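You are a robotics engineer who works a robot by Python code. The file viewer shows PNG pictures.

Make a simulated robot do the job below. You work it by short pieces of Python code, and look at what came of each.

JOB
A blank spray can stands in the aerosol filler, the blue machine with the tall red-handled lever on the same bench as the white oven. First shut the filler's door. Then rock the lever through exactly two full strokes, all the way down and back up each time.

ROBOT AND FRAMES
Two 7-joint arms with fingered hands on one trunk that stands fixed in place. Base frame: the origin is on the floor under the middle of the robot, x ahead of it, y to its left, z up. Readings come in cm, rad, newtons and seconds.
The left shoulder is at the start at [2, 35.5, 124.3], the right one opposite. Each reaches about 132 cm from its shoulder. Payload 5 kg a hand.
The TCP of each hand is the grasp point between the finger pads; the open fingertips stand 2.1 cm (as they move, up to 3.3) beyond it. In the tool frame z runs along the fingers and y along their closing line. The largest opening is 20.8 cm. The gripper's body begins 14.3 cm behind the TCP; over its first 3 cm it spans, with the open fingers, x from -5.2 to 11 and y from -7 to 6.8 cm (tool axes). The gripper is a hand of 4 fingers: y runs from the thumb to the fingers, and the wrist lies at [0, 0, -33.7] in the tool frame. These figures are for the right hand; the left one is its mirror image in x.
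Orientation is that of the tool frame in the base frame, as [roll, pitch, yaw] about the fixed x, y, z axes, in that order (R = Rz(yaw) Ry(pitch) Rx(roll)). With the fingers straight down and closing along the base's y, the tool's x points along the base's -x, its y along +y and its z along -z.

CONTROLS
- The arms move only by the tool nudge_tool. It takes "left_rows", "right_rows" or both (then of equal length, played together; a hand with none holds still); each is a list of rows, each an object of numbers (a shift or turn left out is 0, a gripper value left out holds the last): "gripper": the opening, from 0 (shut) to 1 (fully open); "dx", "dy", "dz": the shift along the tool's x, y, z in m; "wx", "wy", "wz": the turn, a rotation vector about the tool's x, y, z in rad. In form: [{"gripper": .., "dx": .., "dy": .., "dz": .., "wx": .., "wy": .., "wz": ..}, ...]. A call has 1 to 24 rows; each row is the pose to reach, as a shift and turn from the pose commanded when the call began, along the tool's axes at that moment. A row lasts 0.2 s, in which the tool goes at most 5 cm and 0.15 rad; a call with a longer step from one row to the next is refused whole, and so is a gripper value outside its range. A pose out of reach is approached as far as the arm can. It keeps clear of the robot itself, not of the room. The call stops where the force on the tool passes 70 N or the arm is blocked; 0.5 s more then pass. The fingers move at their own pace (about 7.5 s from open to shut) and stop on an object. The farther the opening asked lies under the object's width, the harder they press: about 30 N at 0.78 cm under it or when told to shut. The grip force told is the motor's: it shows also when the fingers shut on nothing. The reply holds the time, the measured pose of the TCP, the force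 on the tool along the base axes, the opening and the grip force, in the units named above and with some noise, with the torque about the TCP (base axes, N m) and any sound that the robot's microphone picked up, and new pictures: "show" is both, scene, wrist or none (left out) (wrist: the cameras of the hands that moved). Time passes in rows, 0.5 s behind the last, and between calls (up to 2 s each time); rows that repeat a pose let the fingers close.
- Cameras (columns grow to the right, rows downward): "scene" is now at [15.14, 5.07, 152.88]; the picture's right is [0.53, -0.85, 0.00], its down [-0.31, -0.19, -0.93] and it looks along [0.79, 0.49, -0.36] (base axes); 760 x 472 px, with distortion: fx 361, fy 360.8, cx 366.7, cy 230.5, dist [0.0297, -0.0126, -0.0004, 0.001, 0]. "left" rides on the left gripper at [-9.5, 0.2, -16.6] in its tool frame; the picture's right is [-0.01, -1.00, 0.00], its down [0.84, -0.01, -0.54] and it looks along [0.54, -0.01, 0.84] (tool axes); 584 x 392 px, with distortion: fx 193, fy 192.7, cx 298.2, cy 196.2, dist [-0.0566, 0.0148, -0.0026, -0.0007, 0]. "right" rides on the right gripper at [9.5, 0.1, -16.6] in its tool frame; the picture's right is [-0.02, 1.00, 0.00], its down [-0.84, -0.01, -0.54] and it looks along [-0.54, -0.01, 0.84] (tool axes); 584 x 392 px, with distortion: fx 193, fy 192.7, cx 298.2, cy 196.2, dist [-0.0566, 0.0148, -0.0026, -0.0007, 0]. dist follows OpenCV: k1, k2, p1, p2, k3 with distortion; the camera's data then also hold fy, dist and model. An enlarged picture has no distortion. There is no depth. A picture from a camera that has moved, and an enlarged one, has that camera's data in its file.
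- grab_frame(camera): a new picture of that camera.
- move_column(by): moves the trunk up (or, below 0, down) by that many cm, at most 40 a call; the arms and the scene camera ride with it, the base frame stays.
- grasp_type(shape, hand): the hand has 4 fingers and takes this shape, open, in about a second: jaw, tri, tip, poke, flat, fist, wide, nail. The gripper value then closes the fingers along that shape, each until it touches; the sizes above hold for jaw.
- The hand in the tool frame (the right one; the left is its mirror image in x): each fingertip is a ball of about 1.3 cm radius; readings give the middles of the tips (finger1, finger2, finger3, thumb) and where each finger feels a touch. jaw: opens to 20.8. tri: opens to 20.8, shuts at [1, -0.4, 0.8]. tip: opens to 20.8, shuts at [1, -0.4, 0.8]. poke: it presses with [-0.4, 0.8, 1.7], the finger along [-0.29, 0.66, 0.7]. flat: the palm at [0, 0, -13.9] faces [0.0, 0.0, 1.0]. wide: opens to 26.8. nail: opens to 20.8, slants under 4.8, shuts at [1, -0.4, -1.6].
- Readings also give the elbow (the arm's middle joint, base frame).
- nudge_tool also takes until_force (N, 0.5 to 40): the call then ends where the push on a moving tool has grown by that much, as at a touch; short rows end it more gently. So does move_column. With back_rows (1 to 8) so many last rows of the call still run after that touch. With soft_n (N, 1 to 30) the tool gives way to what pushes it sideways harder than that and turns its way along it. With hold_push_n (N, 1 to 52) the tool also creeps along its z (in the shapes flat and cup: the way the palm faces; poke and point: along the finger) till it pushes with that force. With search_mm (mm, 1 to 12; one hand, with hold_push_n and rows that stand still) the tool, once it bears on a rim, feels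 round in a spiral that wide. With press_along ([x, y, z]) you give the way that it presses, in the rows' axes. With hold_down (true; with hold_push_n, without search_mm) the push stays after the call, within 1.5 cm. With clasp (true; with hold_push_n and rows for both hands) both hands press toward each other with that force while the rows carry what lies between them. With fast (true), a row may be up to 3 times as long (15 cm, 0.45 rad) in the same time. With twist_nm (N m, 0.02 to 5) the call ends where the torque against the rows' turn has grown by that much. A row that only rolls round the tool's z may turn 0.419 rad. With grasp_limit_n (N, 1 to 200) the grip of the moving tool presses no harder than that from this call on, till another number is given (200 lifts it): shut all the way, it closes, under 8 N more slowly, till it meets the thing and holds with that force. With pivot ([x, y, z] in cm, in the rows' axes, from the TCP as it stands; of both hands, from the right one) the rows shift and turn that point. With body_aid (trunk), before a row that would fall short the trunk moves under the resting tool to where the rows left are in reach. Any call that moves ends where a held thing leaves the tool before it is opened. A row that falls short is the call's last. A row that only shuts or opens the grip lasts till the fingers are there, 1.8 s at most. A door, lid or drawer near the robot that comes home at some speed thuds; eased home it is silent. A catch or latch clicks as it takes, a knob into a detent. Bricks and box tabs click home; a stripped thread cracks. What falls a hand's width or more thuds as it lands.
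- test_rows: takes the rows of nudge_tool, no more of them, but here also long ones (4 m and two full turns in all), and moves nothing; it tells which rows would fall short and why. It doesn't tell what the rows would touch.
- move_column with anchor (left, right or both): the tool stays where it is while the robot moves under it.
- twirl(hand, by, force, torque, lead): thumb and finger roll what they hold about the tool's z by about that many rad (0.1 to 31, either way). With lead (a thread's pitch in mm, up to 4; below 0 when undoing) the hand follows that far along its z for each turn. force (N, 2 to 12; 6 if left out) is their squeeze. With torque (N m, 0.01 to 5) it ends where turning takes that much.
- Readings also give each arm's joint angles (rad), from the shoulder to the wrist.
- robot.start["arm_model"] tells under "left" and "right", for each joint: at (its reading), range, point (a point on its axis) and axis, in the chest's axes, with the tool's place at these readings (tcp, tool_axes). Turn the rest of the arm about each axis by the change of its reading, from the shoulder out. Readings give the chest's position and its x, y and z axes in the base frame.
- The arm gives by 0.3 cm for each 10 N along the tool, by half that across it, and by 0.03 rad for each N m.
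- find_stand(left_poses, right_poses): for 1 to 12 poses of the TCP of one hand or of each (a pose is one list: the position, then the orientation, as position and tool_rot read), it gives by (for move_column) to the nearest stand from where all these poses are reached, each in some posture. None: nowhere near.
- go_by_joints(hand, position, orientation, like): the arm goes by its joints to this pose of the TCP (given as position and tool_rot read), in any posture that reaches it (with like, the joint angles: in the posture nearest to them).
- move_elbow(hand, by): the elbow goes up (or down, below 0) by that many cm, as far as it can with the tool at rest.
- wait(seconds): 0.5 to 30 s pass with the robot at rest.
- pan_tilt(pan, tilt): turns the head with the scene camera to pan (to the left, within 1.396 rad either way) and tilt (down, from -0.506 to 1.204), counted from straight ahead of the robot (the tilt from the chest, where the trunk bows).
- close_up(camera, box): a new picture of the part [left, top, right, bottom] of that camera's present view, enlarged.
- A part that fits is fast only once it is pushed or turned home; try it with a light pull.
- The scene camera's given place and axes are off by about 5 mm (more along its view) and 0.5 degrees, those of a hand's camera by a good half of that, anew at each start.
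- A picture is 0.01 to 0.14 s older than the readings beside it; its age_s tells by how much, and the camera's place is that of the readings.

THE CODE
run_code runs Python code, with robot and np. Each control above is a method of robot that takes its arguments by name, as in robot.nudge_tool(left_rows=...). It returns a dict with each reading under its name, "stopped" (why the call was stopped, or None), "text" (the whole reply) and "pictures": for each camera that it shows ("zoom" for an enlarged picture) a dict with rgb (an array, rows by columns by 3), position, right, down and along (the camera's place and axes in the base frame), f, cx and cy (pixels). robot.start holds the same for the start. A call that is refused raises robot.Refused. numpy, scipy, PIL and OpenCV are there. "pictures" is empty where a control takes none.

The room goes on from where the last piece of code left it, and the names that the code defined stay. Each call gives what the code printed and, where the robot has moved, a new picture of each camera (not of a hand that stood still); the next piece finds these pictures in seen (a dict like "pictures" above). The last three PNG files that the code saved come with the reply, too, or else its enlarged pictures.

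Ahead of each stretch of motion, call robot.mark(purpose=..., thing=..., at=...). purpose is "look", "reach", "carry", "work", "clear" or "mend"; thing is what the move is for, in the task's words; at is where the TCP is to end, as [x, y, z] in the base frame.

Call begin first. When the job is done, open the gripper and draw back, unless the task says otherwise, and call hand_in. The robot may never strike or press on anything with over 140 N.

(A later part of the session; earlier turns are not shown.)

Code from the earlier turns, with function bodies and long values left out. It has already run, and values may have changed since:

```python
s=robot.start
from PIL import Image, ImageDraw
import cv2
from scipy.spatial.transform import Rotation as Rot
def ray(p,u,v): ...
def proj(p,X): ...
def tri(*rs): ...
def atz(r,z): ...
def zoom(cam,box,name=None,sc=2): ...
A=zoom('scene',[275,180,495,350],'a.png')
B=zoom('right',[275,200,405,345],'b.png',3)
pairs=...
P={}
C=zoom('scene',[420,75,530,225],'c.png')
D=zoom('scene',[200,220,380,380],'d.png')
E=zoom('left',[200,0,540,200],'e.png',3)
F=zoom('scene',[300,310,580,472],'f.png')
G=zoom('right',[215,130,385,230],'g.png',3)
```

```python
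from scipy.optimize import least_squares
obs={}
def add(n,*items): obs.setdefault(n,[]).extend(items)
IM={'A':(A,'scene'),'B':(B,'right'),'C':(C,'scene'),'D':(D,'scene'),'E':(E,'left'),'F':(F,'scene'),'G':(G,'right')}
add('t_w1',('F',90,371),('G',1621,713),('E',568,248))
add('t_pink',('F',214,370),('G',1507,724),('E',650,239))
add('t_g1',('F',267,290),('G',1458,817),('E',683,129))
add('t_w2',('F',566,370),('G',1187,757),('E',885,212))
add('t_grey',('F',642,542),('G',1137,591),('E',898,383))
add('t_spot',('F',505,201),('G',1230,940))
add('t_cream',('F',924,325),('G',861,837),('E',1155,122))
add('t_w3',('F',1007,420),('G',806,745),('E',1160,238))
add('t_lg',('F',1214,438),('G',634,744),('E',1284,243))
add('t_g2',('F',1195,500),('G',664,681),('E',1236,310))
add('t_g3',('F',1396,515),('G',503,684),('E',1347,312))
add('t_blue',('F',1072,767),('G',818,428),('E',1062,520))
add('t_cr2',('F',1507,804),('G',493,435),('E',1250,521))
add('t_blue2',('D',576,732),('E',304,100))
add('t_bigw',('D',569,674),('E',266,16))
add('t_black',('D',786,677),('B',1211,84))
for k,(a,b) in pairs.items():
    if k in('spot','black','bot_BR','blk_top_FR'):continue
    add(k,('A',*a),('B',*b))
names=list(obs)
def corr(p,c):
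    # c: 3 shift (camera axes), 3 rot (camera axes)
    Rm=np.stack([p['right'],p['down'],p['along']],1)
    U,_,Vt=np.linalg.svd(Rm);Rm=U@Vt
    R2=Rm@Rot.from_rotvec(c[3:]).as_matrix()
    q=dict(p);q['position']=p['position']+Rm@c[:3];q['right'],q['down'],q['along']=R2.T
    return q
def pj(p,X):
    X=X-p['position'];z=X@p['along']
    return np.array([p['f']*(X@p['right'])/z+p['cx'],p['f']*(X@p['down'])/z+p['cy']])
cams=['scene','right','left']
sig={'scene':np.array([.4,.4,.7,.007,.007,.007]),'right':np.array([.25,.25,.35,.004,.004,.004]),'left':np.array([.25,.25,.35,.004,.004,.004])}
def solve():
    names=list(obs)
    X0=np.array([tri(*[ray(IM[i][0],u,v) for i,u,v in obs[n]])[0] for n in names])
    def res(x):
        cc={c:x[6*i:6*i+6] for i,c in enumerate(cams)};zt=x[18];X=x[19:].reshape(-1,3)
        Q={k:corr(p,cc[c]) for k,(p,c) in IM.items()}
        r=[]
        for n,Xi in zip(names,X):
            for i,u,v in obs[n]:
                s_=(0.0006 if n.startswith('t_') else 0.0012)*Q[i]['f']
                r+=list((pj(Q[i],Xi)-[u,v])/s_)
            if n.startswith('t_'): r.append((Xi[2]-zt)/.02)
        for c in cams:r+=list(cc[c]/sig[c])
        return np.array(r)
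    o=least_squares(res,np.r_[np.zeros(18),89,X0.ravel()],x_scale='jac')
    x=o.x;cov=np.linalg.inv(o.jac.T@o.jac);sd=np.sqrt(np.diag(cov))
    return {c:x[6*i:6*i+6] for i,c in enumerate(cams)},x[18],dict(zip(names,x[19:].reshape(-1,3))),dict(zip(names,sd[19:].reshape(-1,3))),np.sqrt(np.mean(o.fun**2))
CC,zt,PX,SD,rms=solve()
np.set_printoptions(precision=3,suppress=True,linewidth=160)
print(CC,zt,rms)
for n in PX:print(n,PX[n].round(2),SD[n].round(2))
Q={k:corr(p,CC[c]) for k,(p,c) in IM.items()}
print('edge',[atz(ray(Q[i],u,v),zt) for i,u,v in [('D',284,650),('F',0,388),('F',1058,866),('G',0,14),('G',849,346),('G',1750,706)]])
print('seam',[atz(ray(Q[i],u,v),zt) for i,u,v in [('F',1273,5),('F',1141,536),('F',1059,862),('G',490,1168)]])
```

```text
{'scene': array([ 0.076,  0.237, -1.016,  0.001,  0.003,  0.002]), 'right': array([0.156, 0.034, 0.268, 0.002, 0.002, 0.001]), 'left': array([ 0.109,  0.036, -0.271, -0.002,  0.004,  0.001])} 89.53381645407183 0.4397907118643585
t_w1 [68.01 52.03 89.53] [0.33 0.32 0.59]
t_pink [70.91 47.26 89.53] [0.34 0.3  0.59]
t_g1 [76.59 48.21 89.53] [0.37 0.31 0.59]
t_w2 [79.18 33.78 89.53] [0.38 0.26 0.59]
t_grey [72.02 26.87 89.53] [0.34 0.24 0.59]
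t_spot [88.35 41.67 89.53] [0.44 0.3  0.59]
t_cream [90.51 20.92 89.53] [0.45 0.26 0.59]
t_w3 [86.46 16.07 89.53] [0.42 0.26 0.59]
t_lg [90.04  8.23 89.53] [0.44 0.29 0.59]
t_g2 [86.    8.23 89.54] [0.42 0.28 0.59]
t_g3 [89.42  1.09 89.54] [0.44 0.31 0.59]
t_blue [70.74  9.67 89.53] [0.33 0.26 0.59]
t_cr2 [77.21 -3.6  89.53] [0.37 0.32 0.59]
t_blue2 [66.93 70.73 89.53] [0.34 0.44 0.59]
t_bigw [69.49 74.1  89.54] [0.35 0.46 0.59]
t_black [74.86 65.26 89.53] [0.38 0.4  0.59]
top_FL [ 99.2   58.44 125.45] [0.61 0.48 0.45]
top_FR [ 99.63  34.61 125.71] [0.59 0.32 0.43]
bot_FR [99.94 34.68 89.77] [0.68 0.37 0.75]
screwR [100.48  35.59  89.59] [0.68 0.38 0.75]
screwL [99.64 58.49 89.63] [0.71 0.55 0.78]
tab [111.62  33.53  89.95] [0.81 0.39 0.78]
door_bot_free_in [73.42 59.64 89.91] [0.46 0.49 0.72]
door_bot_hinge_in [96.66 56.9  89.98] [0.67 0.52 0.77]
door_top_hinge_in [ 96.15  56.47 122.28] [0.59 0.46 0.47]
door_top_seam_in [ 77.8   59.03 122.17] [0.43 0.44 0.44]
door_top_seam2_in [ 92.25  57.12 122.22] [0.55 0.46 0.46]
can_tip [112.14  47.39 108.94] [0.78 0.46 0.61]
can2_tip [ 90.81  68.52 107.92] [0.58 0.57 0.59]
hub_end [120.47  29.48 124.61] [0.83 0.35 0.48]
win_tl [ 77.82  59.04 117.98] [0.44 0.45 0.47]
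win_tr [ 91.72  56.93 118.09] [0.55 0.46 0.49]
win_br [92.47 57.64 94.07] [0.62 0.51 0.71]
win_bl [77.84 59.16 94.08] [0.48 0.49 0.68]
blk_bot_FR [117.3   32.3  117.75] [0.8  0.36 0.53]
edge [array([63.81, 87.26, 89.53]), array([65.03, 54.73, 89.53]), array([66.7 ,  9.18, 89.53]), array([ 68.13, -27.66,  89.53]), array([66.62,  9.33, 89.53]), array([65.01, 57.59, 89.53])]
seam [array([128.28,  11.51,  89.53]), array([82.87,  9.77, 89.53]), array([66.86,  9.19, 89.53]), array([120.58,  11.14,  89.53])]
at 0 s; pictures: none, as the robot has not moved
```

```python
def atplane(r,p0,n):
    o,d=r;n=np.array(n,float);return o+d*((np.array(p0)-o)@n)/(d@n)
# top face of the machine
for z in (125.55,):
    T={k:atz(ray(Q['C'],*uv),z) for k,uv in {'FL':(42,741),'FR':(553,816),'BL':(268,639),'Bk':(676,687),'Rside':(672,713)}.items()}
    print(T)
    for a,b in (('FR','FL'),('FL','BL'),('Bk','BL'),('FR','Rside')):
        d=T[b]-T[a];print(a,b,np.degrees(np.arctan2(d[1],d[0])),np.linalg.norm(d))
a=atz(ray(Q['A'],1026,792),zt);b=atz(ray(Q['A'],1157,597),zt);print(a,b,np.degrees(np.arctan2(*(b-a)[[1,0]])))
yaw=np.radians(2.15);ex=np.array([np.cos(yaw),np.sin(yaw),0]);ey=np.array([-np.sin(yaw),np.cos(yaw),0]);ez=np.array([0,0,1.])
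# lever line: intersect planes
def plane(p,a,b):
    o,d1=ray(p,*a);_,d2=ray(p,*b);n=np.cross(d1,d2);return o,n/np.linalg.norm(n)
o1,n1=plane(Q['C'],(742,320),(779,715));o2,n2=plane(Q['B'],(497,820),(604,1090))
d=np.cross(n1,n2);d/=np.linalg.norm(d);print('lever dir',d,np.degrees(np.arccos(abs(n1@n2))))
for uv in [(781,742),(740,295),(720,68)]:
    print('via planes',atplane(ray(Q['C'],*uv),o2,n2))
hub=PX['hub_end']
print('hub end C',atplane(ray(Q['C'],814,744),hub,ey))
for off in (1.3,1.5,1.7,2):
    pts=[atplane(ray(Q['C'],*uv),hub+ey*off,ey) for uv in [(781,742),(740,295),(720,68)]]
    d=pts[2]-pts[0];print(off,pts,np.linalg.norm(d),np.linalg.norm(pts[1]-pts[0]),np.degrees(np.arctan2(-d@ex,d[2])))
print('handle dia',83/Q['C']['f']*((pts[2]-Q['C']['position'])@Q['C']['along']))
print('door top',[atz(ray(Q['A'],*uv),122.2) for uv in [(258,275),(280,283),(630,152),(607,145)]])
print('door bot',[atz(ray(Q['A'],*uv),89.95) for uv in [(306,896),(328,908),(634,695)]])
print('can1 base front',atz(ray(Q['D'],778,651),zt),'can2',atz(ray(Q['D'],935,531),zt))
print('cup',atz(ray(Q['F'],985,232),zt),tri(ray(Q['F'],1005,62),ray(Q['G'],787,1071)))
H=zoom('scene',[300,0,620,110],'h.png')
I=zoom('scene',[270,215,350,345],'i.png')
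```

```text
{'FL': array([ 99.06,  58.47, 125.55]), 'FR': array([100.17,  34.62, 125.55]), 'BL': array([122.8 ,  59.18, 125.55]), 'Bk': array([123.83,  37.16, 125.55]), 'Rside': array([118.78,  35.73, 125.55])}
FR FL 92.66467319607085 23.875816216414467
FL BL 1.713053127150757 23.750614728886486
Bk BL 92.67809576306043 22.044076301809522
FR Rside 3.4133829871763726 18.643073780897826
[100.19  34.62  89.53] [123.43  35.34  89.53] 1.7745167935941624
lever dir [ 0.595  0.017 -0.804] 21.4500846954191
via planes [119.782  30.759 124.611]
via planes [104.015  30.241 145.784]
via planes [ 98.046  29.998 153.708]
hub end C [120.823  29.49  124.452]
1.3 [array([119.747,  30.751, 124.621]), array([103.69 ,  30.148, 145.81 ]), array([ 97.813,  29.927, 153.706])] 36.43861118925242 26.593217567625384 37.040271330541444
1.5 [array([120.692,  30.986, 124.366]), array([104.491,  30.378, 145.745]), array([ 98.561,  30.155, 153.713])] 36.7652014667605 26.8315660123599 37.04027133054144
1.7 [array([121.637,  31.222, 124.111]), array([105.292,  30.608, 145.681]), array([ 99.31 ,  30.384, 153.719])] 37.09179174426862 27.06991445709443 37.04027133054145
2 [array([123.055,  31.575, 123.73 ]), array([106.494,  30.953, 145.584]), array([100.433,  30.726, 153.728])] 37.58167716053074 27.427437124196175 37.04027133054143
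handle dia 2.9359602292662696
door top [array([ 73.52,  60.98, 122.2 ]), array([ 73.29,  59.54, 122.2 ]), array([ 96.45,  56.71, 122.2 ]), array([ 96.84,  58.35, 122.2 ])]
door bot [array([73.48, 60.99, 89.95]), array([73.35, 59.5 , 89.95]), array([96.65, 56.81, 89.95])]
can1 base front [76.14 66.98 89.53] can2 [88.09 66.92 89.53]
cup [98.61 20.35 89.53] (array([98.41, 20.49, 99.48]), [0.02, 0.02])
at 0 s; pictures: h.png, i.png
```

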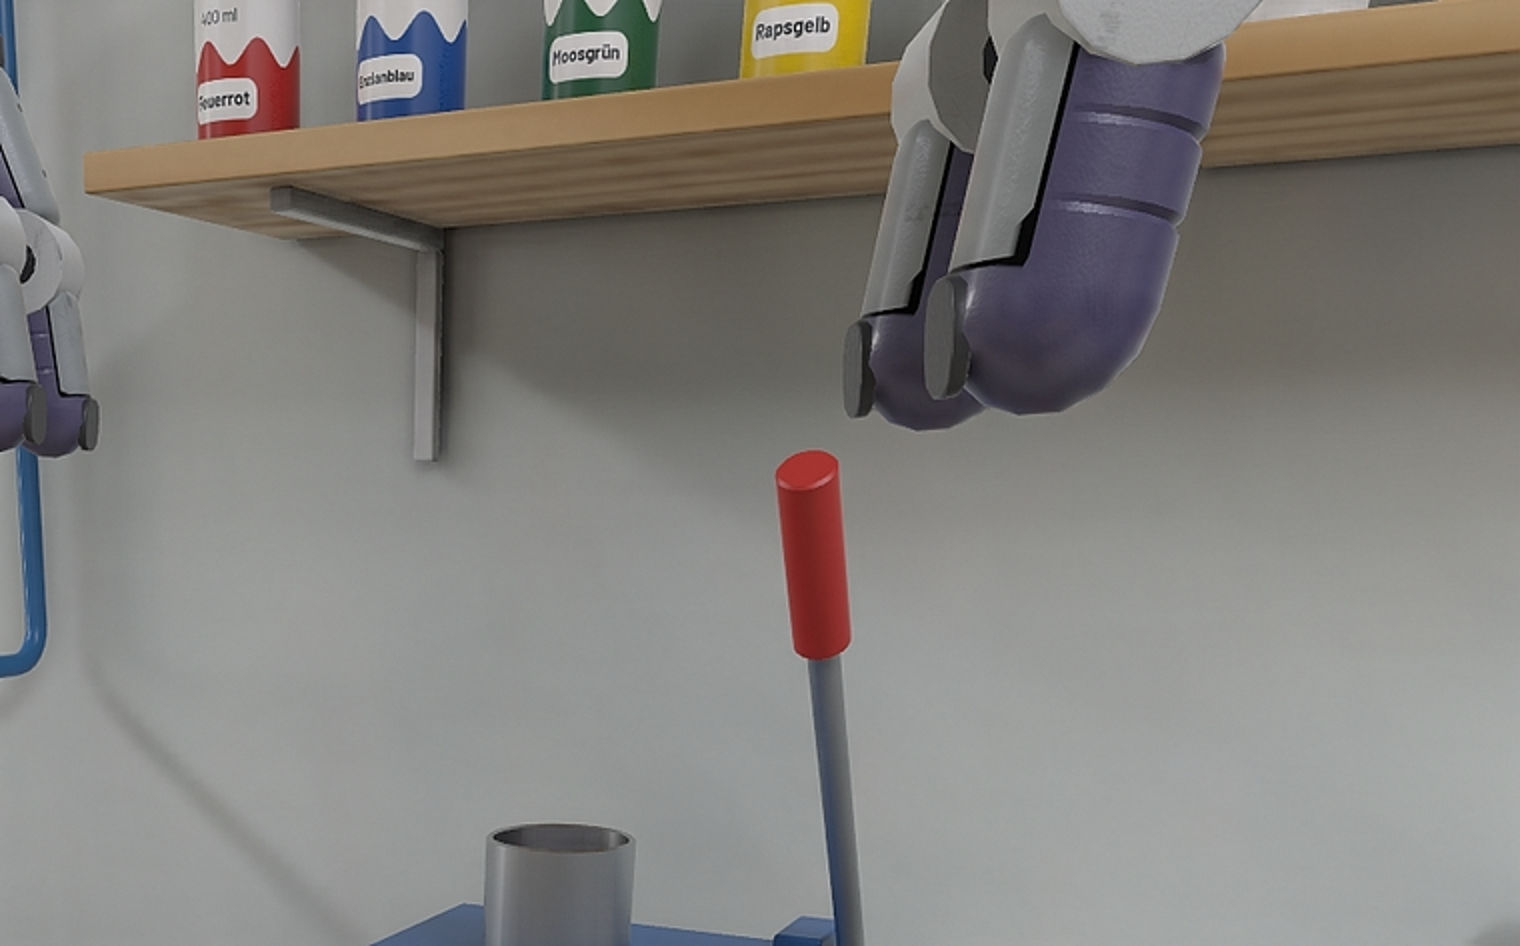

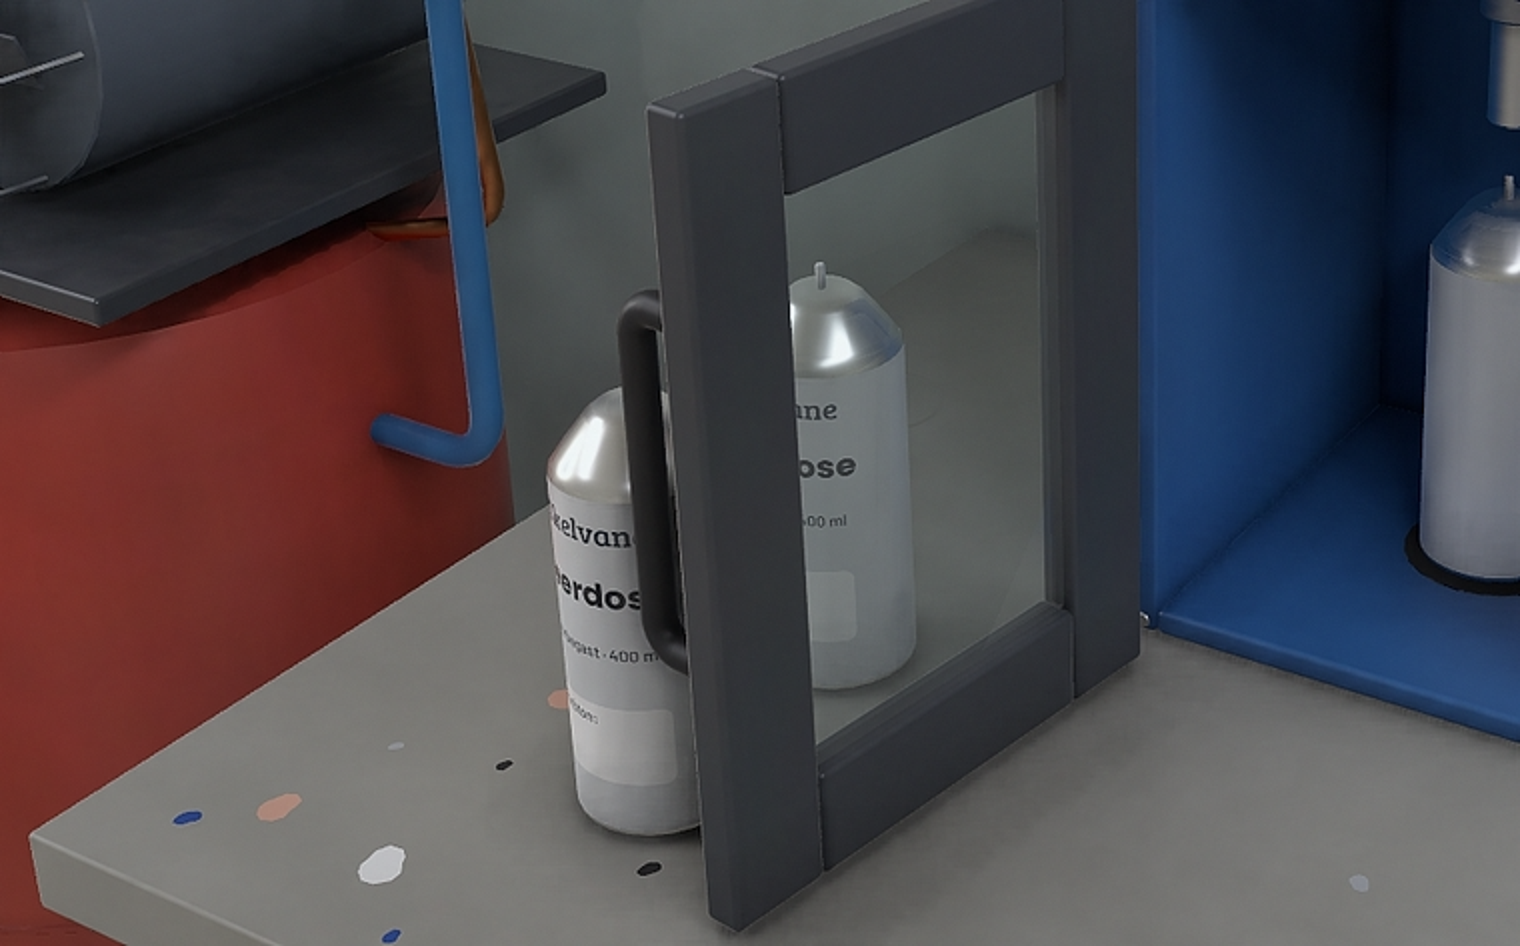

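```python
QH=corr(H,CC['scene']);QI=corr(I,CC['scene'])
wall=atz(ray(Q['A'],1300,553),zt);print('wall',wall)
sb=atplane(ray(QH,445,228),wall,ex);print('shelf back',sb,'front',atz(ray(QH,85,192),sb[2]),atz(ray(QH,800,118),sb[2]))
HG=np.array([97.05,58.35,0])
def dd(phi):return np.array([np.cos(phi),np.sin(phi),0])
def dn(phi):return np.array([np.sin(phi),-np.cos(phi),0])
phi0=np.radians(173.5);phi1=np.radians(272.2)
print('handle',[atplane(ray(QI,*uv),HG+21.4*dd(phi0),dd(phi0)) for uv in [(650,290),(618,330),(680,672)]])
def Rtool(yaw_,pitch):
    z=np.array([np.cos(yaw_)*np.cos(pitch),np.sin(yaw_)*np.cos(pitch),-np.sin(pitch)])
    x=np.array([np.sin(yaw_),-np.cos(yaw_),0]);return np.stack([x,np.cross(z,x),z],1)
def Rof(rpy):return Rot.from_euler('xyz',rpy).as_matrix()
def rpy(R):return Rot.from_matrix(R).as_euler('xyz')
def mkrows(base,poses,grip=None):
    p0,R0=base;rows=[]
    for i,(p,R) in enumerate(poses):
        d=R0.T@(p-p0)/100;w=Rot.from_matrix(R0.T@R).as_rotvec()
        r=dict(zip(['dx','dy','dz','wx','wy','wz'],map(float,np.r_[d,w])))
        if grip is not None:r['gripper']=float(grip[i] if np.ndim(grip) else grip)
        rows.append(r)
    return rows
def slerp(R0,R1,t):return R0@Rot.from_rotvec(t*Rot.from_matrix(R0.T@R1).as_rotvec()).as_matrix()
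def bez(pts,t):
    pts=[np.array(p,float) for p in pts]
    while len(pts)>1:pts=[a*(1-t)+b*t for a,b in zip(pts,pts[1:])]
    return pts[0]
def ease(n):
    t=np.arange(1,n+1)/n;return t*t*(3-2*t)
def doorpose(phi,gap=0,r=20.3,z=120.2):
    t=np.clip((phi-phi0)/(phi1-phi0),0,1)
    R=Rtool(np.radians(-22+26*t),np.radians(28))
    tip=HG+r*dd(phi)+(1.3+gap)*dn(phi)+ez*z
    return tip-R@np.array([2.9,-1.3,0.8]),R
PV=np.array([120.5,30.95,124.42])
def leverpose(th,r=31.0):
    R=Rtool(yaw,np.pi/2-th)
    u=-np.sin(th)*ex+np.cos(th)*ez
    return PV+r*u-R@np.array([-2.9,0,0.8]),R
cmd=(np.array(s['left_position']),Rof(s['left_tool_rot']))
pre=doorpose(phi0,2.5);print(pre[0],doorpose(phi1)[0])
way=(pre[0]+np.array([-10,0.5,7]),pre[1])
seq=[way,pre]+[doorpose(p) for p in np.linspace(phi0,phi1,5)]+[doorpose(phi1,8),(np.array([86,30,150.]),Rtool(yaw,np.radians(45))),leverpose(np.radians(37),41),leverpose(np.radians(37))]+[leverpose(np.radians(t)) for t in (50,65,80,95,110,125)]
print(robot.test_rows(left_rows=mkrows(cmd,seq))['text'])
for p,R in seq:print(p.round(1),(p-33.7*R[:,2]).round(1),np.linalg.norm(p-33.7*R[:,2]-[2,35.5,124.3]).round(1))
print(np.linalg.norm(Rot.from_matrix(cmd[1].T@way[1]).as_rotvec()))
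```

```text
wall [133.69  29.28  89.53]
shelf back [132.276  66.933 169.41 ] front [107.16  77.94 169.41] [107.61  34.85 169.41]
handle [array([ 76.164,  64.076, 113.72 ]), array([ 76.383,  66.002, 111.58 ]), array([76.168, 64.116, 97.989])]
[ 77.176  67.606 119.428] [ 95.014  40.816 119.428]
left hand would fall short: row 15, 16, 17 (row 15: joint 3, 5 at its end (1 is at the shoulder); short by 4.3 cm and 0.14 rad; another posture of the arm reaches the last pose; with body_aid the robot looks for a place from which the rows are in reach)
left fingertips at the last pose, as now bent (base frame): [[101.8, 30.2, 97.0], [102.1, 24.4, 97.0], [88.6, 23.9, 116.2], [88.4, 29.7, 116.2]]
[ 67.2  68.1 126.4] [ 39.6  79.3 142.2] 60.4
[ 77.2  67.6 119.4] [ 49.6  78.8 135.2] 65.2
[ 76.9  65.1 119.4] [ 49.3  76.3 135.2] 63.4
[ 76.9  56.4 119.4] [ 48.2  64.4 135.2] 55.6
[ 80.4  48.6 119.4] [ 51.   53.2 135.2] 53.3
[ 86.9  43.  119.4] [ 57.2  44.3 135.2] 56.9
[ 95.   40.8 119.4] [ 65.3  38.7 135.2] 64.4
[ 87.   40.5 119.4] [ 57.3  38.4 135.2] 56.5
[ 86.  30. 150.] [ 62.2  29.1 173.8] 78.2
[ 95.5  27.1 157.8] [ 75.2  26.3 184.7] 95.4
[101.5  27.3 149.8] [ 81.2  26.6 176.7] 95.4
[ 96.3  27.1 144.9] [ 70.5  26.2 166.5] 81.0
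[ 91.8  27.  137.9] [ 61.3  25.8 152.1] 66.2
[ 89.3  26.9 129.9] [ 56.1  25.6 135.8] 56.2
[ 89.   26.9 121.6] [ 55.4  25.6 118.7] 54.6
[ 90.7  26.9 113.5] [ 59.1  25.7 102. ] 62.1
[ 94.6  27.1 106.2] [67.  26.  86.9] 75.6
1.2897539729799414
at 0 s; pictures: scene
```

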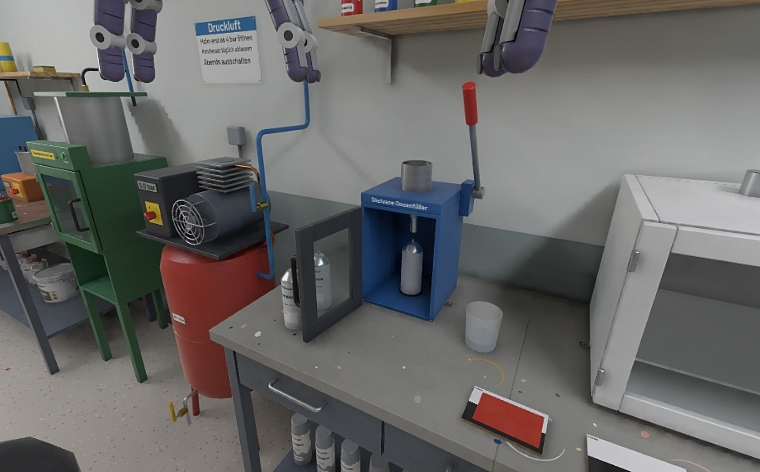

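```python
M=s['arm_model']['left'];q_at=np.array(M['at']);RG=np.array(M['range']);PT=np.array(M['point']);AX=np.array(M['axis']);AX/=np.linalg.norm(AX,axis=1)[:,None]
CH=np.array(s['chest position']);CA=np.array(s['chest axes']).T
TA=Rot.from_matrix(np.array(M['tool_axes']).T).as_matrix()
def fk(q):
    R=np.eye(3);t=np.zeros(3);pts=[];axs=[]
    for i in range(7):
        pts.append(R@PT[i]+t);axs.append(R@AX[i])
        Ri=Rot.from_rotvec(AX[i]*(q[i]-q_at[i])).as_matrix()
        t=t+R@(PT[i]-Ri@PT[i]);R=R@Ri
    return CH+CA@(R@M['tcp']+t),CA@R@TA,CH+np.array(pts)@CA.T,np.array(axs)@CA.T
def ik(pose,q0,it=60):
    q=np.array(q0,float)
    for _ in range(it):
        p,R,pts,axs=fk(q)
        e=np.r_[(pose[0]-p)/50,Rot.from_matrix(pose[1]@R.T).as_rotvec()]
        if np.linalg.norm(e)<1e-5:break
        J=np.r_[(np.cross(axs,p-pts)/50).T,axs.T]
        dq=J.T@np.linalg.solve(J@J.T+1e-4*np.eye(6),e);q+=dq*min(1,.3/np.abs(dq).max())
    return q,np.linalg.norm(e)
def Rtool(yaw_,pitch):
    z=np.array([np.cos(yaw_)*np.cos(pitch),np.sin(yaw_)*np.cos(pitch),-np.sin(pitch)])
    y=np.array([-np.sin(yaw_),np.cos(yaw_),0]);return np.stack([np.cross(y,z),y,z],1)
def doorpose(phi,gap=0,r=19.0,z=120.3):
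    t=np.clip((phi-phi0)/(phi1-phi0),0,1)
    R=Rtool(np.radians(-42+36*t),np.radians(36))
    tip=HG+r*dd(phi)+(1.3+gap)*dn(phi)+ez*z
    return tip-R@np.array([-2.9,-1.3,0.8]),R
def leverpose(th,r=31.5,off=0):
    R=Rtool(yaw,np.pi/2-th+off)
    u=-np.sin(th)*ex+np.cos(th)*ez
    return PV+r*u-R@np.array([2.9,0,0.8]),R
pre=doorpose(phi0,2.5);way=(pre[0]+np.array([-9,2,8]),pre[1])
seq=[way,pre]+[doorpose(p) for p in np.linspace(phi0,phi1,5)]+[doorpose(phi1,8),(np.array([86,30,150.]),Rtool(yaw,np.radians(45))),leverpose(np.radians(37),41),leverpose(np.radians(37))]+[leverpose(np.radians(t)) for t in (50,65,80,95,110,120)]
def track(q,seq,pr=True):
    cur=fk(q)[:2];out=[]
    for P_ in seq:
        for t in np.linspace(0,1,9)[1:]:
            q,e=ik((cur[0]*(1-t)+P_[0]*t,slerp(cur[1],P_[1],t)),q)
        cur=P_;out.append(q)
        if pr:print(P_[0].round(1),q.round(2),'elb',fk(q)[2][3].round(0),'wr',fk(q)[2][5].round(0),'marg',np.minimum(q-RG[:,0],RG[:,1]-q).min().round(2))
    return out
_=track(np.array(s['left_joint angles']),seq)
print(robot.test_rows(left_rows=mkrows(cmd,seq))['text'])
rng=np.random.default_rng(0);sol=[]
for _ in range(150):
    q,e=ik(way,rng.uniform(RG[:,0],RG[:,1]))
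    q=(q+np.pi)%(2*np.pi)-np.pi
    if e<1e-3 and (q>RG[:,0]).all() and (q<RG[:,1]).all():sol.append(q)
sol.sort(key=lambda q:(q[5]>0,fk(q)[2][3][2]))
for q in sol[::2]:print(q.round(2),fk(q)[2][3].round(0))
```

```text
[ 68.7  68.8 126.4] [-0.12  1.59  0.54  1.63 -0.97  1.22 -2.21] elb [  5.  86. 127.] wr [ 48.  87. 146.] marg 0.79
[ 77.7  66.8 118.4] [-0.43  1.8   0.48  1.54 -0.69  0.92 -2.45] elb [ 10.  85. 135.] wr [ 57.  85. 138.] marg 0.55
[ 77.4  64.3 118.4] [-0.4   1.8   0.47  1.6  -0.72  0.88 -2.4 ] elb [ 10.  85. 135.] wr [ 57.  83. 138.] marg 0.6
[ 77.3  56.  118.4] [-0.25  1.85  0.32  1.86 -1.    0.64 -1.94] elb [  9.  84. 138.] wr [ 54.  71. 138.] marg 0.66
[ 80.6  48.5 118.4] [-0.29  2.2   0.19  1.97 -1.16  0.28 -1.44] elb [ 14.  77. 152.] wr [ 56.  60. 138.] marg 0.37
[ 86.7  43.2 118.4] [-0.38  2.72  0.01  1.94 -1.06 -0.09 -1.07] elb [ 23.  56. 166.] wr [ 60.  50. 138.] marg -0.16
[ 94.3  40.9 118.4] [-0.5   2.99 -0.03  1.79 -0.85 -0.12 -0.94] elb [ 29.  43. 167.] wr [ 67.  44. 138.] marg -0.42
[ 86.3  40.5 118.4] [-0.39  3.07 -0.11  2.   -0.79 -0.24 -0.95] elb [ 24.  40. 170.] wr [ 59.  43. 138.] marg -0.5
[ 86.  30. 150.] [-0.25  2.94  0.39  1.45 -0.65  0.82 -1.02] elb [ 18.  44. 172.] wr [ 62.  29. 174.] marg -0.37
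[ 97.7  30.1 159.5] [-0.75  3.13  0.51  0.33 -0.53  1.47 -1.39] elb [ 39.  34. 160.] wr [ 77.  29. 186.] marg -0.56
[103.4  30.3 152. ] [-0.85  3.13  0.5   0.32 -0.54  1.38 -1.39] elb [ 42.  34. 156.] wr [ 83.  30. 179.] marg -0.56
[ 97.6  30.1 147.4] [-0.43  2.99  0.36  1.28 -0.68  0.7  -1.04] elb [ 26.  42. 169.] wr [ 72.  29. 169.] marg -0.43
[ 92.5  29.9 140.7] [-0.25  3.31 -0.02  1.78 -0.77 -0.02 -0.62] elb [ 18.  27. 172.] wr [ 62.  29. 155.] marg -0.75
[ 89.2  29.8 132.9] [-0.41  3.8  -0.34  2.07 -0.27 -0.68 -0.65] elb [ 21.   5. 161.] wr [ 56.  29. 139.] marg -1.24
[ 88.1  29.7 124.5] [-0.74  3.95 -0.44  2.15  0.24 -1.11 -0.8 ] elb [ 29.  -0. 149.] wr [ 55.  28. 122.] marg -1.38
[ 89.2  29.8 116.1] [-1.11  3.89 -0.49  2.    0.6  -1.48 -0.95] elb [ 38.   2. 139.] wr [ 58.  29. 105.] marg -1.32
[ 91.1  29.8 110.8] [-1.34  3.79 -0.53  1.78  0.73 -1.66 -1.04] elb [ 43.   6. 131.] wr [62. 29. 94.] marg -1.23
left hand would fall short: row 10, 11, 12, 15, 16, 17 (row 10: joint 2 at its end (1 is at the shoulder); short by 13.5 cm and 0.122 rad; another posture of the arm reaches the last pose; with body_aid the robot looks for a place from which the rows are in reach)
left fingertips at the last pose, as now bent (base frame): [[89.9, 41.5, 113.7], [92.8, 41.6, 108.7], [93.7, 18.2, 108.7], [90.8, 18.1, 113.7]]
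[ 0.84  0.85  0.38  1.63  1.43 -2.    1.11] [ 29.  75. 105.]
[ 0.65  1.2   0.17  1.63  1.78 -1.6   1.1 ] [ 16.  83. 112.]
[ 0.58  1.46 -0.03  1.63  2.04 -1.33  1.  ] [  8.  86. 122.]
[ 0.69  1.53 -0.21  1.63  2.11 -1.27  0.97] [  7.  86. 124.]
[ 1.05  1.55 -0.59  1.63  2.14 -1.25  0.95] [  6.  86. 126.]
[ 1.42  1.56 -0.98  1.63  2.15 -1.24  0.95] [  6.  86. 126.]
[ 1.62  1.56 -1.18  1.63  2.15 -1.24  0.95] [  6.  86. 126.]
[-1.08  1.58  1.52  1.63  2.16 -1.24  0.94] [  6.  86. 126.]
[-0.97  1.58  1.4   1.63  2.16 -1.23  0.94] [  6.  86. 126.]
[-0.62  1.58  1.05  1.63  2.16 -1.23  0.94] [  6.  86. 126.]
[ 2.61  1.56 -2.17  1.63  2.16 -1.23  0.94] [  6.  86. 126.]
[-0.44  1.58  0.87  1.63  2.16 -1.23  0.94] [  6.  86. 126.]
[ 0.24  1.63  0.14  1.63  2.22 -1.19  0.91] [  5.  86. 128.]
[ 0.3   1.69  0.01  1.63  2.3  -1.13  0.86] [  4.  86. 131.]
[ 0.19  2.02 -0.21  1.63  2.79 -0.93  0.52] [  2.  82. 146.]
[-0.01  2.37 -0.43  1.63 -2.84 -0.92  0.02] [  6.  72. 160.]
[-0.07  2.45 -0.49  1.63 -2.68 -0.96 -0.1 ] [  8.  69. 162.]
[ 2.54  0.16  2.11  1.63 -1.8  -1.57 -0.59] [ 32.  47. 164.]
[-0.15  2.56 -0.57  1.63 -2.48 -1.03 -0.24] [ 11.  65. 165.]
[ 0.83  0.87  0.37  1.63 -1.69  1.97 -2.03] [ 28.  75. 105.]
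[ 0.8   0.93  0.33  1.63 -1.63  1.91 -2.02] [ 26.  77. 106.]
[ 0.61  1.31  0.1   1.63 -1.26  1.49 -2.07] [ 12.  85. 116.]
[ 0.63  1.51 -0.13  1.63 -1.05  1.29 -2.16] [  7.  86. 124.]
[ 0.85  1.55 -0.38  1.63 -1.01  1.26 -2.19] [  6.  86. 125.]
[ 1.01  1.55 -0.56  1.63 -1.    1.25 -2.19] [  6.  86. 126.]
[ 1.17  1.56 -0.72  1.63 -1.    1.24 -2.19] [  6.  86. 126.]
[ 1.66  1.56 -1.22  1.63 -0.99  1.24 -2.2 ] [  6.  86. 126.]
[ 1.88  1.56 -1.44  1.63 -0.99  1.24 -2.2 ] [  6.  86. 126.]
[-0.92  1.58  1.36  1.63 -0.98  1.23 -2.2 ] [  6.  86. 126.]
[-0.75  1.58  1.19  1.63 -0.98  1.23 -2.2 ] [  6.  86. 126.]
[-0.59  1.58  1.02  1.63 -0.98  1.23 -2.2 ] [  6.  86. 126.]
[-0.49  1.58  0.92  1.63 -0.98  1.23 -2.2 ] [  6.  86. 126.]
[-0.28  1.58  0.7   1.63 -0.97  1.23 -2.21] [  6.  86. 127.]
[ 0.02  1.59  0.4   1.63 -0.96  1.22 -2.21] [  5.  86. 127.]
[ 0.22  1.95 -0.17  1.63 -0.46  0.96 -2.54] [  2.  83. 143.]
[2.19 0.03 1.75 1.63 1.69 1.97 2.53] [ 44.  41. 153.]
[2.46 0.12 2.03 1.63 1.42 1.67 2.53] [ 35.  45. 162.]
[2.65 0.23 2.21 1.63 1.22 1.45 2.59] [ 27.  50. 166.]
at 0 s; pictures: scene
```

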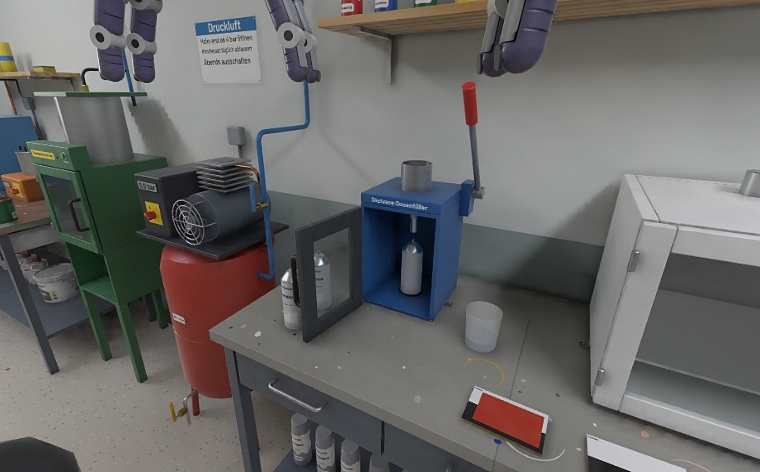

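```python
L0=s['pictures']['left']
for uv in [(67,113),(250,170),(35,145),(20,90),(88,110),(0,150),(235,228)]:
    print(uv,atz(ray(L0,*uv),0),atz(ray(L0,*uv),90))
S0=s['pictures']['scene']
print('compressor foot',atz(ray(S0,196,415),0),'plate',atz(ray(S0,219,259),105),atz(ray(S0,136,232),105))
def leverpose(th,r=31.5,off=np.radians(0)):
    R=Rtool(yaw,np.pi/2-th+off)
    u=-np.sin(th)*ex+np.cos(th)*ez
    return PV+r*u-R@np.array([2.9,0,0.8]),R
for q0 in ([0.72,1.08,0.24,1.63,-1.48,1.73,-2.03],[0.61,1.31,0.1,1.63,-1.26,1.49,-2.07]):
    _=track(ik(way,q0)[0],seq);print()
qa=np.array(s['left_joint angles']);qb=ik(way,[0.65,1.2,0.17,1.63,-1.36,1.6,-2.04])[0]
for t in np.linspace(0,1,9):
    p,R,pts,_=fk(qa*(1-t)+qb*t);print(t,p.round(0),R[:,2].round(2),pts[3].round(0))
print(proj(L0,[[5,95,127],[20,90,110],[50,95,140],[0,85,150]]))
```

```text
(67, 113) [-55.19 220.     0.  ] [  2.86 132.38  90.  ]
(250, 170) [-36.35  58.69   0.  ] [11.88 55.15 90.  ]
(35, 145) [-102.36  251.89    0.  ] [-19.72 147.64  90.  ]
(20, 90) [-51.65 250.07   0.  ] [  4.55 146.77  90.  ]
(88, 110) [-44.25 203.13   0.  ] [  8.1 124.3  90. ]
(0, 150) [-123.03  281.43    0.  ] [-29.62 161.79  90.  ]
(235, 228) [-116.95   50.65    0.  ] [-26.71  51.3   90.  ]
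compressor foot [ 86.26 149.95   0.  ] plate [ 75.72  95.11 105.  ] [ 74.64 139.   105.  ]
[ 68.7  68.8 126.4] [ 0.71  1.08  0.24  1.63 -1.48  1.73 -2.02] elb [ 20.  81. 109.] wr [ 48.  87. 146.] marg 0.27
[ 77.7  66.8 118.4] [ 0.74  0.98  0.1   1.54 -1.59  1.63 -2.12] elb [ 24.  78. 106.] wr [ 57.  85. 138.] marg 0.38
[ 77.4  64.3 118.4] [ 0.72  0.97  0.1   1.6  -1.6   1.61 -2.08] elb [ 24.  78. 105.] wr [ 57.  83. 138.] marg 0.39
[ 77.3  56.  118.4] [ 0.67  0.94  0.07  1.86 -1.76  1.52 -1.75] elb [ 23.  77. 103.] wr [ 54.  71. 138.] marg 0.48
[ 80.6  48.5 118.4] [ 0.77  0.86 -0.1   1.97 -2.    1.51 -1.46] elb [ 28.  74. 103.] wr [ 56.  60. 138.] marg 0.49
[ 86.7  43.2 118.4] [ 0.9   0.73 -0.29  1.94 -2.26  1.55 -1.27] elb [ 35.  69. 103.] wr [ 60.  50. 138.] marg 0.46
[ 94.3  40.9 118.4] [ 1.02  0.6  -0.42  1.79 -2.49  1.56 -1.16] elb [ 40.  63. 105.] wr [ 67.  44. 138.] marg 0.38
[ 86.3  40.5 118.4] [ 0.94  0.67 -0.37  2.   -2.45  1.65 -1.08] elb [ 37.  66. 103.] wr [ 59.  43. 138.] marg 0.36
[ 86.  30. 150.] [ 1.68  0.31 -0.55  1.45 -2.45  2.1  -1.  ] elb [ 50.  49. 133.] wr [ 62.  29. 174.] marg -0.09
[ 97.7  30.1 159.5] [ 2.13  0.03 -0.65  0.33 -2.5   1.75 -1.38] elb [ 43.  35. 154.] wr [ 77.  29. 186.] marg 0.26
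[103.4  30.3 152. ] [ 2.04  0.03 -0.66  0.32 -2.51  1.65 -1.38] elb [ 46.  35. 150.] wr [ 83.  30. 179.] marg 0.28
[ 97.6  30.1 147.4] [ 1.65  0.3  -0.62  1.28 -2.53  1.82 -1.07] elb [ 51.  49. 131.] wr [ 72.  29. 169.] marg 0.19
[ 92.5  29.9 140.7] [ 1.38  0.45 -0.62  1.78 -2.66  1.73 -0.91] elb [ 49.  56. 119.] wr [ 62.  29. 155.] marg 0.21
[ 89.2  29.8 132.9] [ 1.11  0.57 -0.66  2.07 -2.93  1.51 -0.76] elb [ 43.  61. 107.] wr [ 56.  29. 139.] marg -0.06
[ 88.1  29.7 124.5] [ 0.82  0.64 -0.73  2.15 -3.37  1.2  -0.57] elb [35. 64. 98.] wr [ 55.  28. 122.] marg -0.51
[ 89.2  29.8 116.1] [ 0.58  0.6  -0.74  2.   -3.99  0.89 -0.21] elb [28. 62. 90.] wr [ 58.  29. 105.] marg -1.12
[ 91.1  29.8 110.8] [ 0.52  0.53 -0.75  1.78 -4.49  0.8   0.21] elb [27. 59. 86.] wr [62. 29. 94.] marg -1.63

[ 68.7  68.8 126.4] [ 0.61  1.31  0.1   1.63 -1.26  1.49 -2.07] elb [ 12.  85. 116.] wr [ 48.  87. 146.] marg 0.52
[ 77.7  66.8 118.4] [ 0.74  1.16 -0.11  1.54 -1.4   1.42 -2.14] elb [ 19.  82. 112.] wr [ 57.  85. 138.] marg 0.58
[ 77.4  64.3 118.4] [ 0.72  1.16 -0.11  1.6  -1.41  1.4  -2.09] elb [ 18.  82. 111.] wr [ 57.  83. 138.] marg 0.61
[ 77.3  56.  118.4] [ 0.69  1.18 -0.15  1.86 -1.59  1.27 -1.72] elb [ 18.  82. 111.] wr [ 54.  71. 138.] marg 0.66
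[ 80.6  48.5 118.4] [ 0.84  1.06 -0.32  1.97 -1.89  1.31 -1.38] elb [ 24.  79. 110.] wr [ 56.  60. 138.] marg 0.54
[ 86.7  43.2 118.4] [ 0.99  0.88 -0.48  1.94 -2.17  1.41 -1.16] elb [ 32.  74. 109.] wr [ 60.  50. 138.] marg 0.58
[ 94.3  40.9 118.4] [ 1.1   0.72 -0.59  1.79 -2.39  1.46 -1.05] elb [ 39.  68. 109.] wr [ 67.  44. 138.] marg 0.48
[ 86.3  40.5 118.4] [ 1.04  0.81 -0.55  2.   -2.35  1.54 -0.95] elb [ 35.  71. 108.] wr [ 59.  43. 138.] marg 0.47
[ 86.  30. 150.] [ 1.74  0.39 -0.68  1.45 -2.31  2.03 -0.92] elb [ 49.  53. 135.] wr [ 62.  29. 174.] marg -0.02
[ 97.7  30.1 159.5] [ 2.15  0.05 -0.79  0.33 -2.36  1.74 -1.36] elb [ 43.  35. 154.] wr [ 77.  29. 186.] marg 0.27
[103.4  30.3 152. ] [ 2.05  0.05 -0.79  0.32 -2.37  1.64 -1.36] elb [ 46.  35. 150.] wr [ 83.  30. 179.] marg 0.28
[ 97.6  30.1 147.4] [ 1.71  0.36 -0.76  1.28 -2.4   1.77 -1.  ] elb [ 50.  51. 134.] wr [ 72.  29. 169.] marg 0.24
[ 92.5  29.9 140.7] [ 1.46  0.54 -0.76  1.78 -2.55  1.67 -0.8 ] elb [ 47.  59. 122.] wr [ 62.  29. 155.] marg 0.31
[ 89.2  29.8 132.9] [ 1.22  0.67 -0.81  2.07 -2.87  1.48 -0.63] elb [ 42.  65. 112.] wr [ 56.  29. 139.] marg -0.0
[ 88.1  29.7 124.5] [ 0.95  0.74 -0.89  2.15 -3.36  1.24 -0.42] elb [ 36.  68. 103.] wr [ 55.  28. 122.] marg -0.5
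[ 89.2  29.8 116.1] [ 0.72  0.7  -0.94  2.   -3.97  1.01 -0.07] elb [31. 66. 95.] wr [ 58.  29. 105.] marg -1.11
[ 91.1  29.8 110.8] [ 0.66  0.64 -0.97  1.78 -4.4   0.97  0.27] elb [30. 63. 92.] wr [62. 29. 94.] marg -1.54

0.0 [ 48.  48. 156.] [-0. -0. -1.] [  8.  62. 168.]
0.125 [ 47.  57. 155.] [ 0.11 -0.08 -0.99] [  5.  69. 163.]
0.25 [ 47.  65. 152.] [ 0.22 -0.16 -0.96] [  2.  75. 157.]
0.375 [ 48.  71. 147.] [ 0.31 -0.23 -0.92] [  0.  80. 149.]
0.5 [ 50.  75. 142.] [ 0.39 -0.29 -0.87] [  0.  84. 142.]
0.625 [ 53.  77. 137.] [ 0.46 -0.36 -0.81] [  2.  86. 133.]
0.75 [ 58.  77. 132.] [ 0.52 -0.42 -0.74] [  5.  87. 126.]
0.875 [ 63.  74. 128.] [ 0.57 -0.48 -0.67] [ 10.  86. 118.]
1.0 [ 69.  69. 126.] [ 0.6  -0.54 -0.59] [ 16.  83. 112.]
[[  84.731  188.65 ]
 [ 144.647  132.943]
 [-192.737 -149.217]
 [  37.502  280.428]]
at 0 s; pictures: none, as the robot has not moved
```

```python
TIP=np.array([-2.9,11.7,0.8])
def doorpose(phi,gap=0,r=19.6,z=120.6):
    t=np.clip((phi-phi0)/(phi1-phi0),0,1)
    R=Rtool(np.radians(-14+6*t),np.radians(42))
    tip=HG+r*dd(phi)+(1.3+gap)*dn(phi)+ez*z
    return tip-R@TIP,R
def lpitch(th):return np.radians(np.interp(np.degrees(th),[30,37,65,80,95,125],[53,47,25,19,19,26]))
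def leverpose(th,r=31.5):
    R=Rtool(yaw,lpitch(th))
    u=-np.sin(th)*ex+np.cos(th)*ez
    return PV+r*u-R@np.array([2.9,0,0.8]),R
pre=doorpose(phi0,2.0);way=(pre[0]+np.array([-10,2,8]),pre[1])
g=leverpose(np.radians(37))
seq=[way,pre]+[doorpose(p) for p in np.linspace(phi0,phi1,5)]+[doorpose(phi1,8),(np.array([86,29,145.]),Rtool(yaw,np.radians(45))),(g[0]-10*g[1][:,2],g[1]),g]+[leverpose(np.radians(t)) for t in (50,65,80,95,110,120)]
for q0 in ([0.8,1.2,-0.2,1.9,-1.7,1.6,-1.5],[1.1,1.3,-0.7,2,-1.7,1.3,-1.2]):
    qb=ik(way,q0)[0]
    _=track(qb,seq)
    for t in np.linspace(0,1,7):
        p,R,pts,_=fk(qa*(1-t)+qb*t);dl=way[0]-cmd[0];dl/=np.linalg.norm(dl)
        print(round(t,2),p.round(0),R[:,2].round(2),pts[3].round(0),np.linalg.norm(np.cross(p-cmd[0],dl)).round(1))
print(robot.test_rows(left_rows=mkrows(cmd,seq))['text'])
```

```text
[ 62.7  55.1 127. ] [ 0.73  1.35  0.    2.2  -1.65  1.52 -1.12] elb [ 12.  85. 119.] wr [ 38.  61. 150.] marg 0.31
[ 72.7  53.1 119. ] [ 0.79  1.18 -0.23  2.11 -1.89  1.47 -1.16] elb [ 19.  82. 113.] wr [ 48.  59. 142.] marg 0.4
[ 72.4  51.1 119. ] [ 0.83  1.15 -0.26  2.14 -1.91  1.49 -1.12] elb [ 20.  82. 112.] wr [ 48.  57. 142.] marg 0.38
[ 73.   42.6 119. ] [ 0.97  0.99 -0.41  2.2  -2.04  1.63 -0.96] elb [ 28.  77. 111.] wr [ 49.  48. 142.] marg 0.31
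[ 77.1  35.  119. ] [ 1.09  0.81 -0.56  2.14 -2.19  1.71 -0.88] elb [ 36.  71. 110.] wr [ 52.  40. 142.] marg 0.3
[ 83.9  29.6 119. ] [ 1.17  0.66 -0.66  1.99 -2.31  1.7  -0.88] elb [ 41.  65. 111.] wr [ 59.  34. 142.] marg 0.31
[ 92.4  27.5 119. ] [ 1.23  0.56 -0.73  1.77 -2.39  1.63 -0.93] elb [ 45.  60. 112.] wr [ 68.  31. 142.] marg 0.38
[ 84.4  27.2 119. ] [ 1.19  0.61 -0.7   1.97 -2.35  1.73 -0.83] elb [ 43.  63. 111.] wr [ 60.  31. 142.] marg 0.28
[ 86.  29. 145.] [ 1.66  0.42 -0.7   1.55 -2.3   2.01 -0.86] elb [ 49.  54. 132.] wr [ 62.  28. 169.] marg -0.0
[ 96.3  30.  159.5] [ 2.    0.2  -0.77  0.79 -2.35  1.82 -1.18] elb [ 47.  43. 148.] wr [ 73.  29. 184.] marg 0.19
[103.1  30.3 152.1] [ 1.92  0.18 -0.79  0.72 -2.38  1.69 -1.21] elb [ 49.  42. 144.] wr [ 80.  29. 177.] marg 0.32
[ 97.5  30.1 147.5] [ 1.68  0.39 -0.76  1.35 -2.42  1.73 -0.98] elb [ 49.  53. 133.] wr [ 70.  29. 168.] marg 0.27
[ 92.5  29.9 140.7] [ 1.47  0.54 -0.77  1.78 -2.55  1.66 -0.8 ] elb [ 47.  60. 123.] wr [ 62.  29. 155.] marg 0.32
[ 89.7  29.8 132.9] [ 1.3   0.63 -0.8   1.99 -2.69  1.58 -0.68] elb [ 44.  64. 115.] wr [ 58.  29. 144.] marg 0.17
[ 89.3  29.8 124.7] [ 1.18  0.67 -0.83  2.06 -2.78  1.52 -0.62] elb [ 41.  65. 111.] wr [ 57.  29. 136.] marg 0.08
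[ 91.3  29.9 116.6] [ 1.1   0.68 -0.87  2.01 -2.8   1.45 -0.6 ] elb [ 40.  65. 108.] wr [ 60.  29. 130.] marg 0.06
[ 93.7  29.9 111.6] [ 1.06  0.67 -0.89  1.94 -2.82  1.39 -0.61] elb [ 40.  65. 106.] wr [ 63.  29. 126.] marg 0.05
0.0 [ 48.  48. 156.] [-0. -0. -1.] [  8.  62. 168.] 0.1
0.17 [ 47.  59. 151.] [ 0.11  0.   -0.99] [  3.  70. 162.] 11.0
0.33 [ 47.  67. 144.] [ 0.21 -0.   -0.98] [ -0.  77. 154.] 18.0
0.5 [ 49.  71. 137.] [ 0.32 -0.01 -0.95] [ -1.  82. 145.] 20.4
0.67 [ 53.  70. 130.] [ 0.44 -0.04 -0.9 ] [  1.  86. 135.] 17.8
0.83 [ 58.  65. 127.] [ 0.58 -0.09 -0.81] [  5.  87. 126.] 10.6
1.0 [ 63.  55. 127.] [ 0.72 -0.18 -0.67] [ 12.  85. 119.] 0.0
[ 62.7  55.1 127. ] [ 1.17  1.55 -0.55  2.2  -1.56  1.31 -1.11] elb [  6.  86. 126.] wr [ 38.  61. 150.] marg 0.31
[ 72.7  53.1 119. ] [ 1.09  1.37 -0.65  2.11 -1.79  1.25 -1.1 ] elb [ 14.  85. 121.] wr [ 48.  59. 142.] marg 0.4
[ 72.4  51.1 119. ] [ 1.11  1.34 -0.66  2.14 -1.82  1.28 -1.06] elb [ 16.  85. 121.] wr [ 48.  57. 142.] marg 0.38
[ 73.   42.6 119. ] [ 1.19  1.15 -0.71  2.2  -1.96  1.44 -0.88] elb [ 24.  81. 118.] wr [ 49.  48. 142.] marg 0.31
[ 77.1  35.  119. ] [ 1.26  0.95 -0.8   2.14 -2.1   1.55 -0.78] elb [ 33.  75. 117.] wr [ 52.  40. 142.] marg 0.37
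[ 83.9  29.6 119. ] [ 1.32  0.77 -0.88  1.99 -2.2   1.57 -0.77] elb [ 40.  69. 117.] wr [ 59.  34. 142.] marg 0.44
[ 92.4  27.5 119. ] [ 1.36  0.65 -0.93  1.77 -2.27  1.52 -0.83] elb [ 44.  64. 118.] wr [ 68.  31. 142.] marg 0.49
[ 84.4  27.2 119. ] [ 1.34  0.72 -0.9   1.97 -2.24  1.6  -0.72] elb [ 42.  67. 117.] wr [ 60.  31. 142.] marg 0.4
[ 86.  29. 145.] [ 1.76  0.5  -0.88  1.55 -2.15  1.91 -0.78] elb [ 47.  58. 135.] wr [ 62.  28. 169.] marg 0.1
[ 96.3  30.  159.5] [ 2.04  0.24 -0.93  0.79 -2.19  1.77 -1.14] elb [ 46.  45. 149.] wr [ 73.  29. 184.] marg 0.24
[103.1  30.3 152.1] [ 1.96  0.22 -0.95  0.72 -2.22  1.64 -1.17] elb [ 48.  44. 146.] wr [ 80.  29. 177.] marg 0.37
[ 97.5  30.1 147.5] [ 1.77  0.46 -0.94  1.35 -2.28  1.66 -0.9 ] elb [ 48.  55. 136.] wr [ 70.  29. 168.] marg 0.35
[ 92.5  29.9 140.7] [ 1.59  0.63 -0.95  1.78 -2.44  1.58 -0.69] elb [ 45.  63. 127.] wr [ 62.  29. 155.] marg 0.42
[ 89.7  29.8 132.9] [ 1.44  0.72 -0.99  1.99 -2.61  1.51 -0.55] elb [ 42.  67. 121.] wr [ 58.  29. 144.] marg 0.26
[ 89.3  29.8 124.7] [ 1.33  0.76 -1.03  2.06 -2.71  1.46 -0.48] elb [ 40.  68. 117.] wr [ 57.  29. 136.] marg 0.15
[ 91.3  29.9 116.6] [ 1.25  0.76 -1.07  2.01 -2.74  1.4  -0.46] elb [ 40.  68. 114.] wr [ 60.  29. 130.] marg 0.12
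[ 93.7  29.9 111.6] [ 1.22  0.74 -1.09  1.94 -2.75  1.34 -0.47] elb [ 40.  68. 112.] wr [ 63.  29. 126.] marg 0.11
0.0 [ 48.  48. 156.] [-0. -0. -1.] [  8.  62. 168.] 0.1
0.17 [ 46.  61. 152.] [ 0.15  0.01 -0.99] [  0.  69. 163.] 12.8
0.33 [ 45.  70. 146.] [ 0.27  0.02 -0.96] [ -5.  76. 155.] 21.7
0.5 [ 46.  75. 138.] [ 0.37  0.01 -0.93] [ -7.  81. 147.] 24.9
0.67 [ 51.  74. 131.] [ 0.49 -0.02 -0.87] [ -6.  84. 138.] 21.8
0.83 [ 57.  67. 127.] [ 0.61 -0.08 -0.79] [ -1.  86. 131.] 12.9
1.0 [ 63.  55. 127.] [ 0.72 -0.18 -0.67] [  6.  86. 126.] 0.0
left hand would fall short: row 10, 11, 12 (row 10: joint 2 at its end (1 is at the shoulder); short by 13.5 cm and 0.035 rad; another posture of the arm reaches the last pose; with body_aid the robot looks for a place from which the rows are in reach)
left fingertips at the last pose, as now bent (base frame): [[95.3, 41.7, 113.9], [92.8, 41.6, 108.7], [93.7, 18.2, 108.7], [96.1, 18.3, 113.9]]
at 0 s; pictures: scene
```

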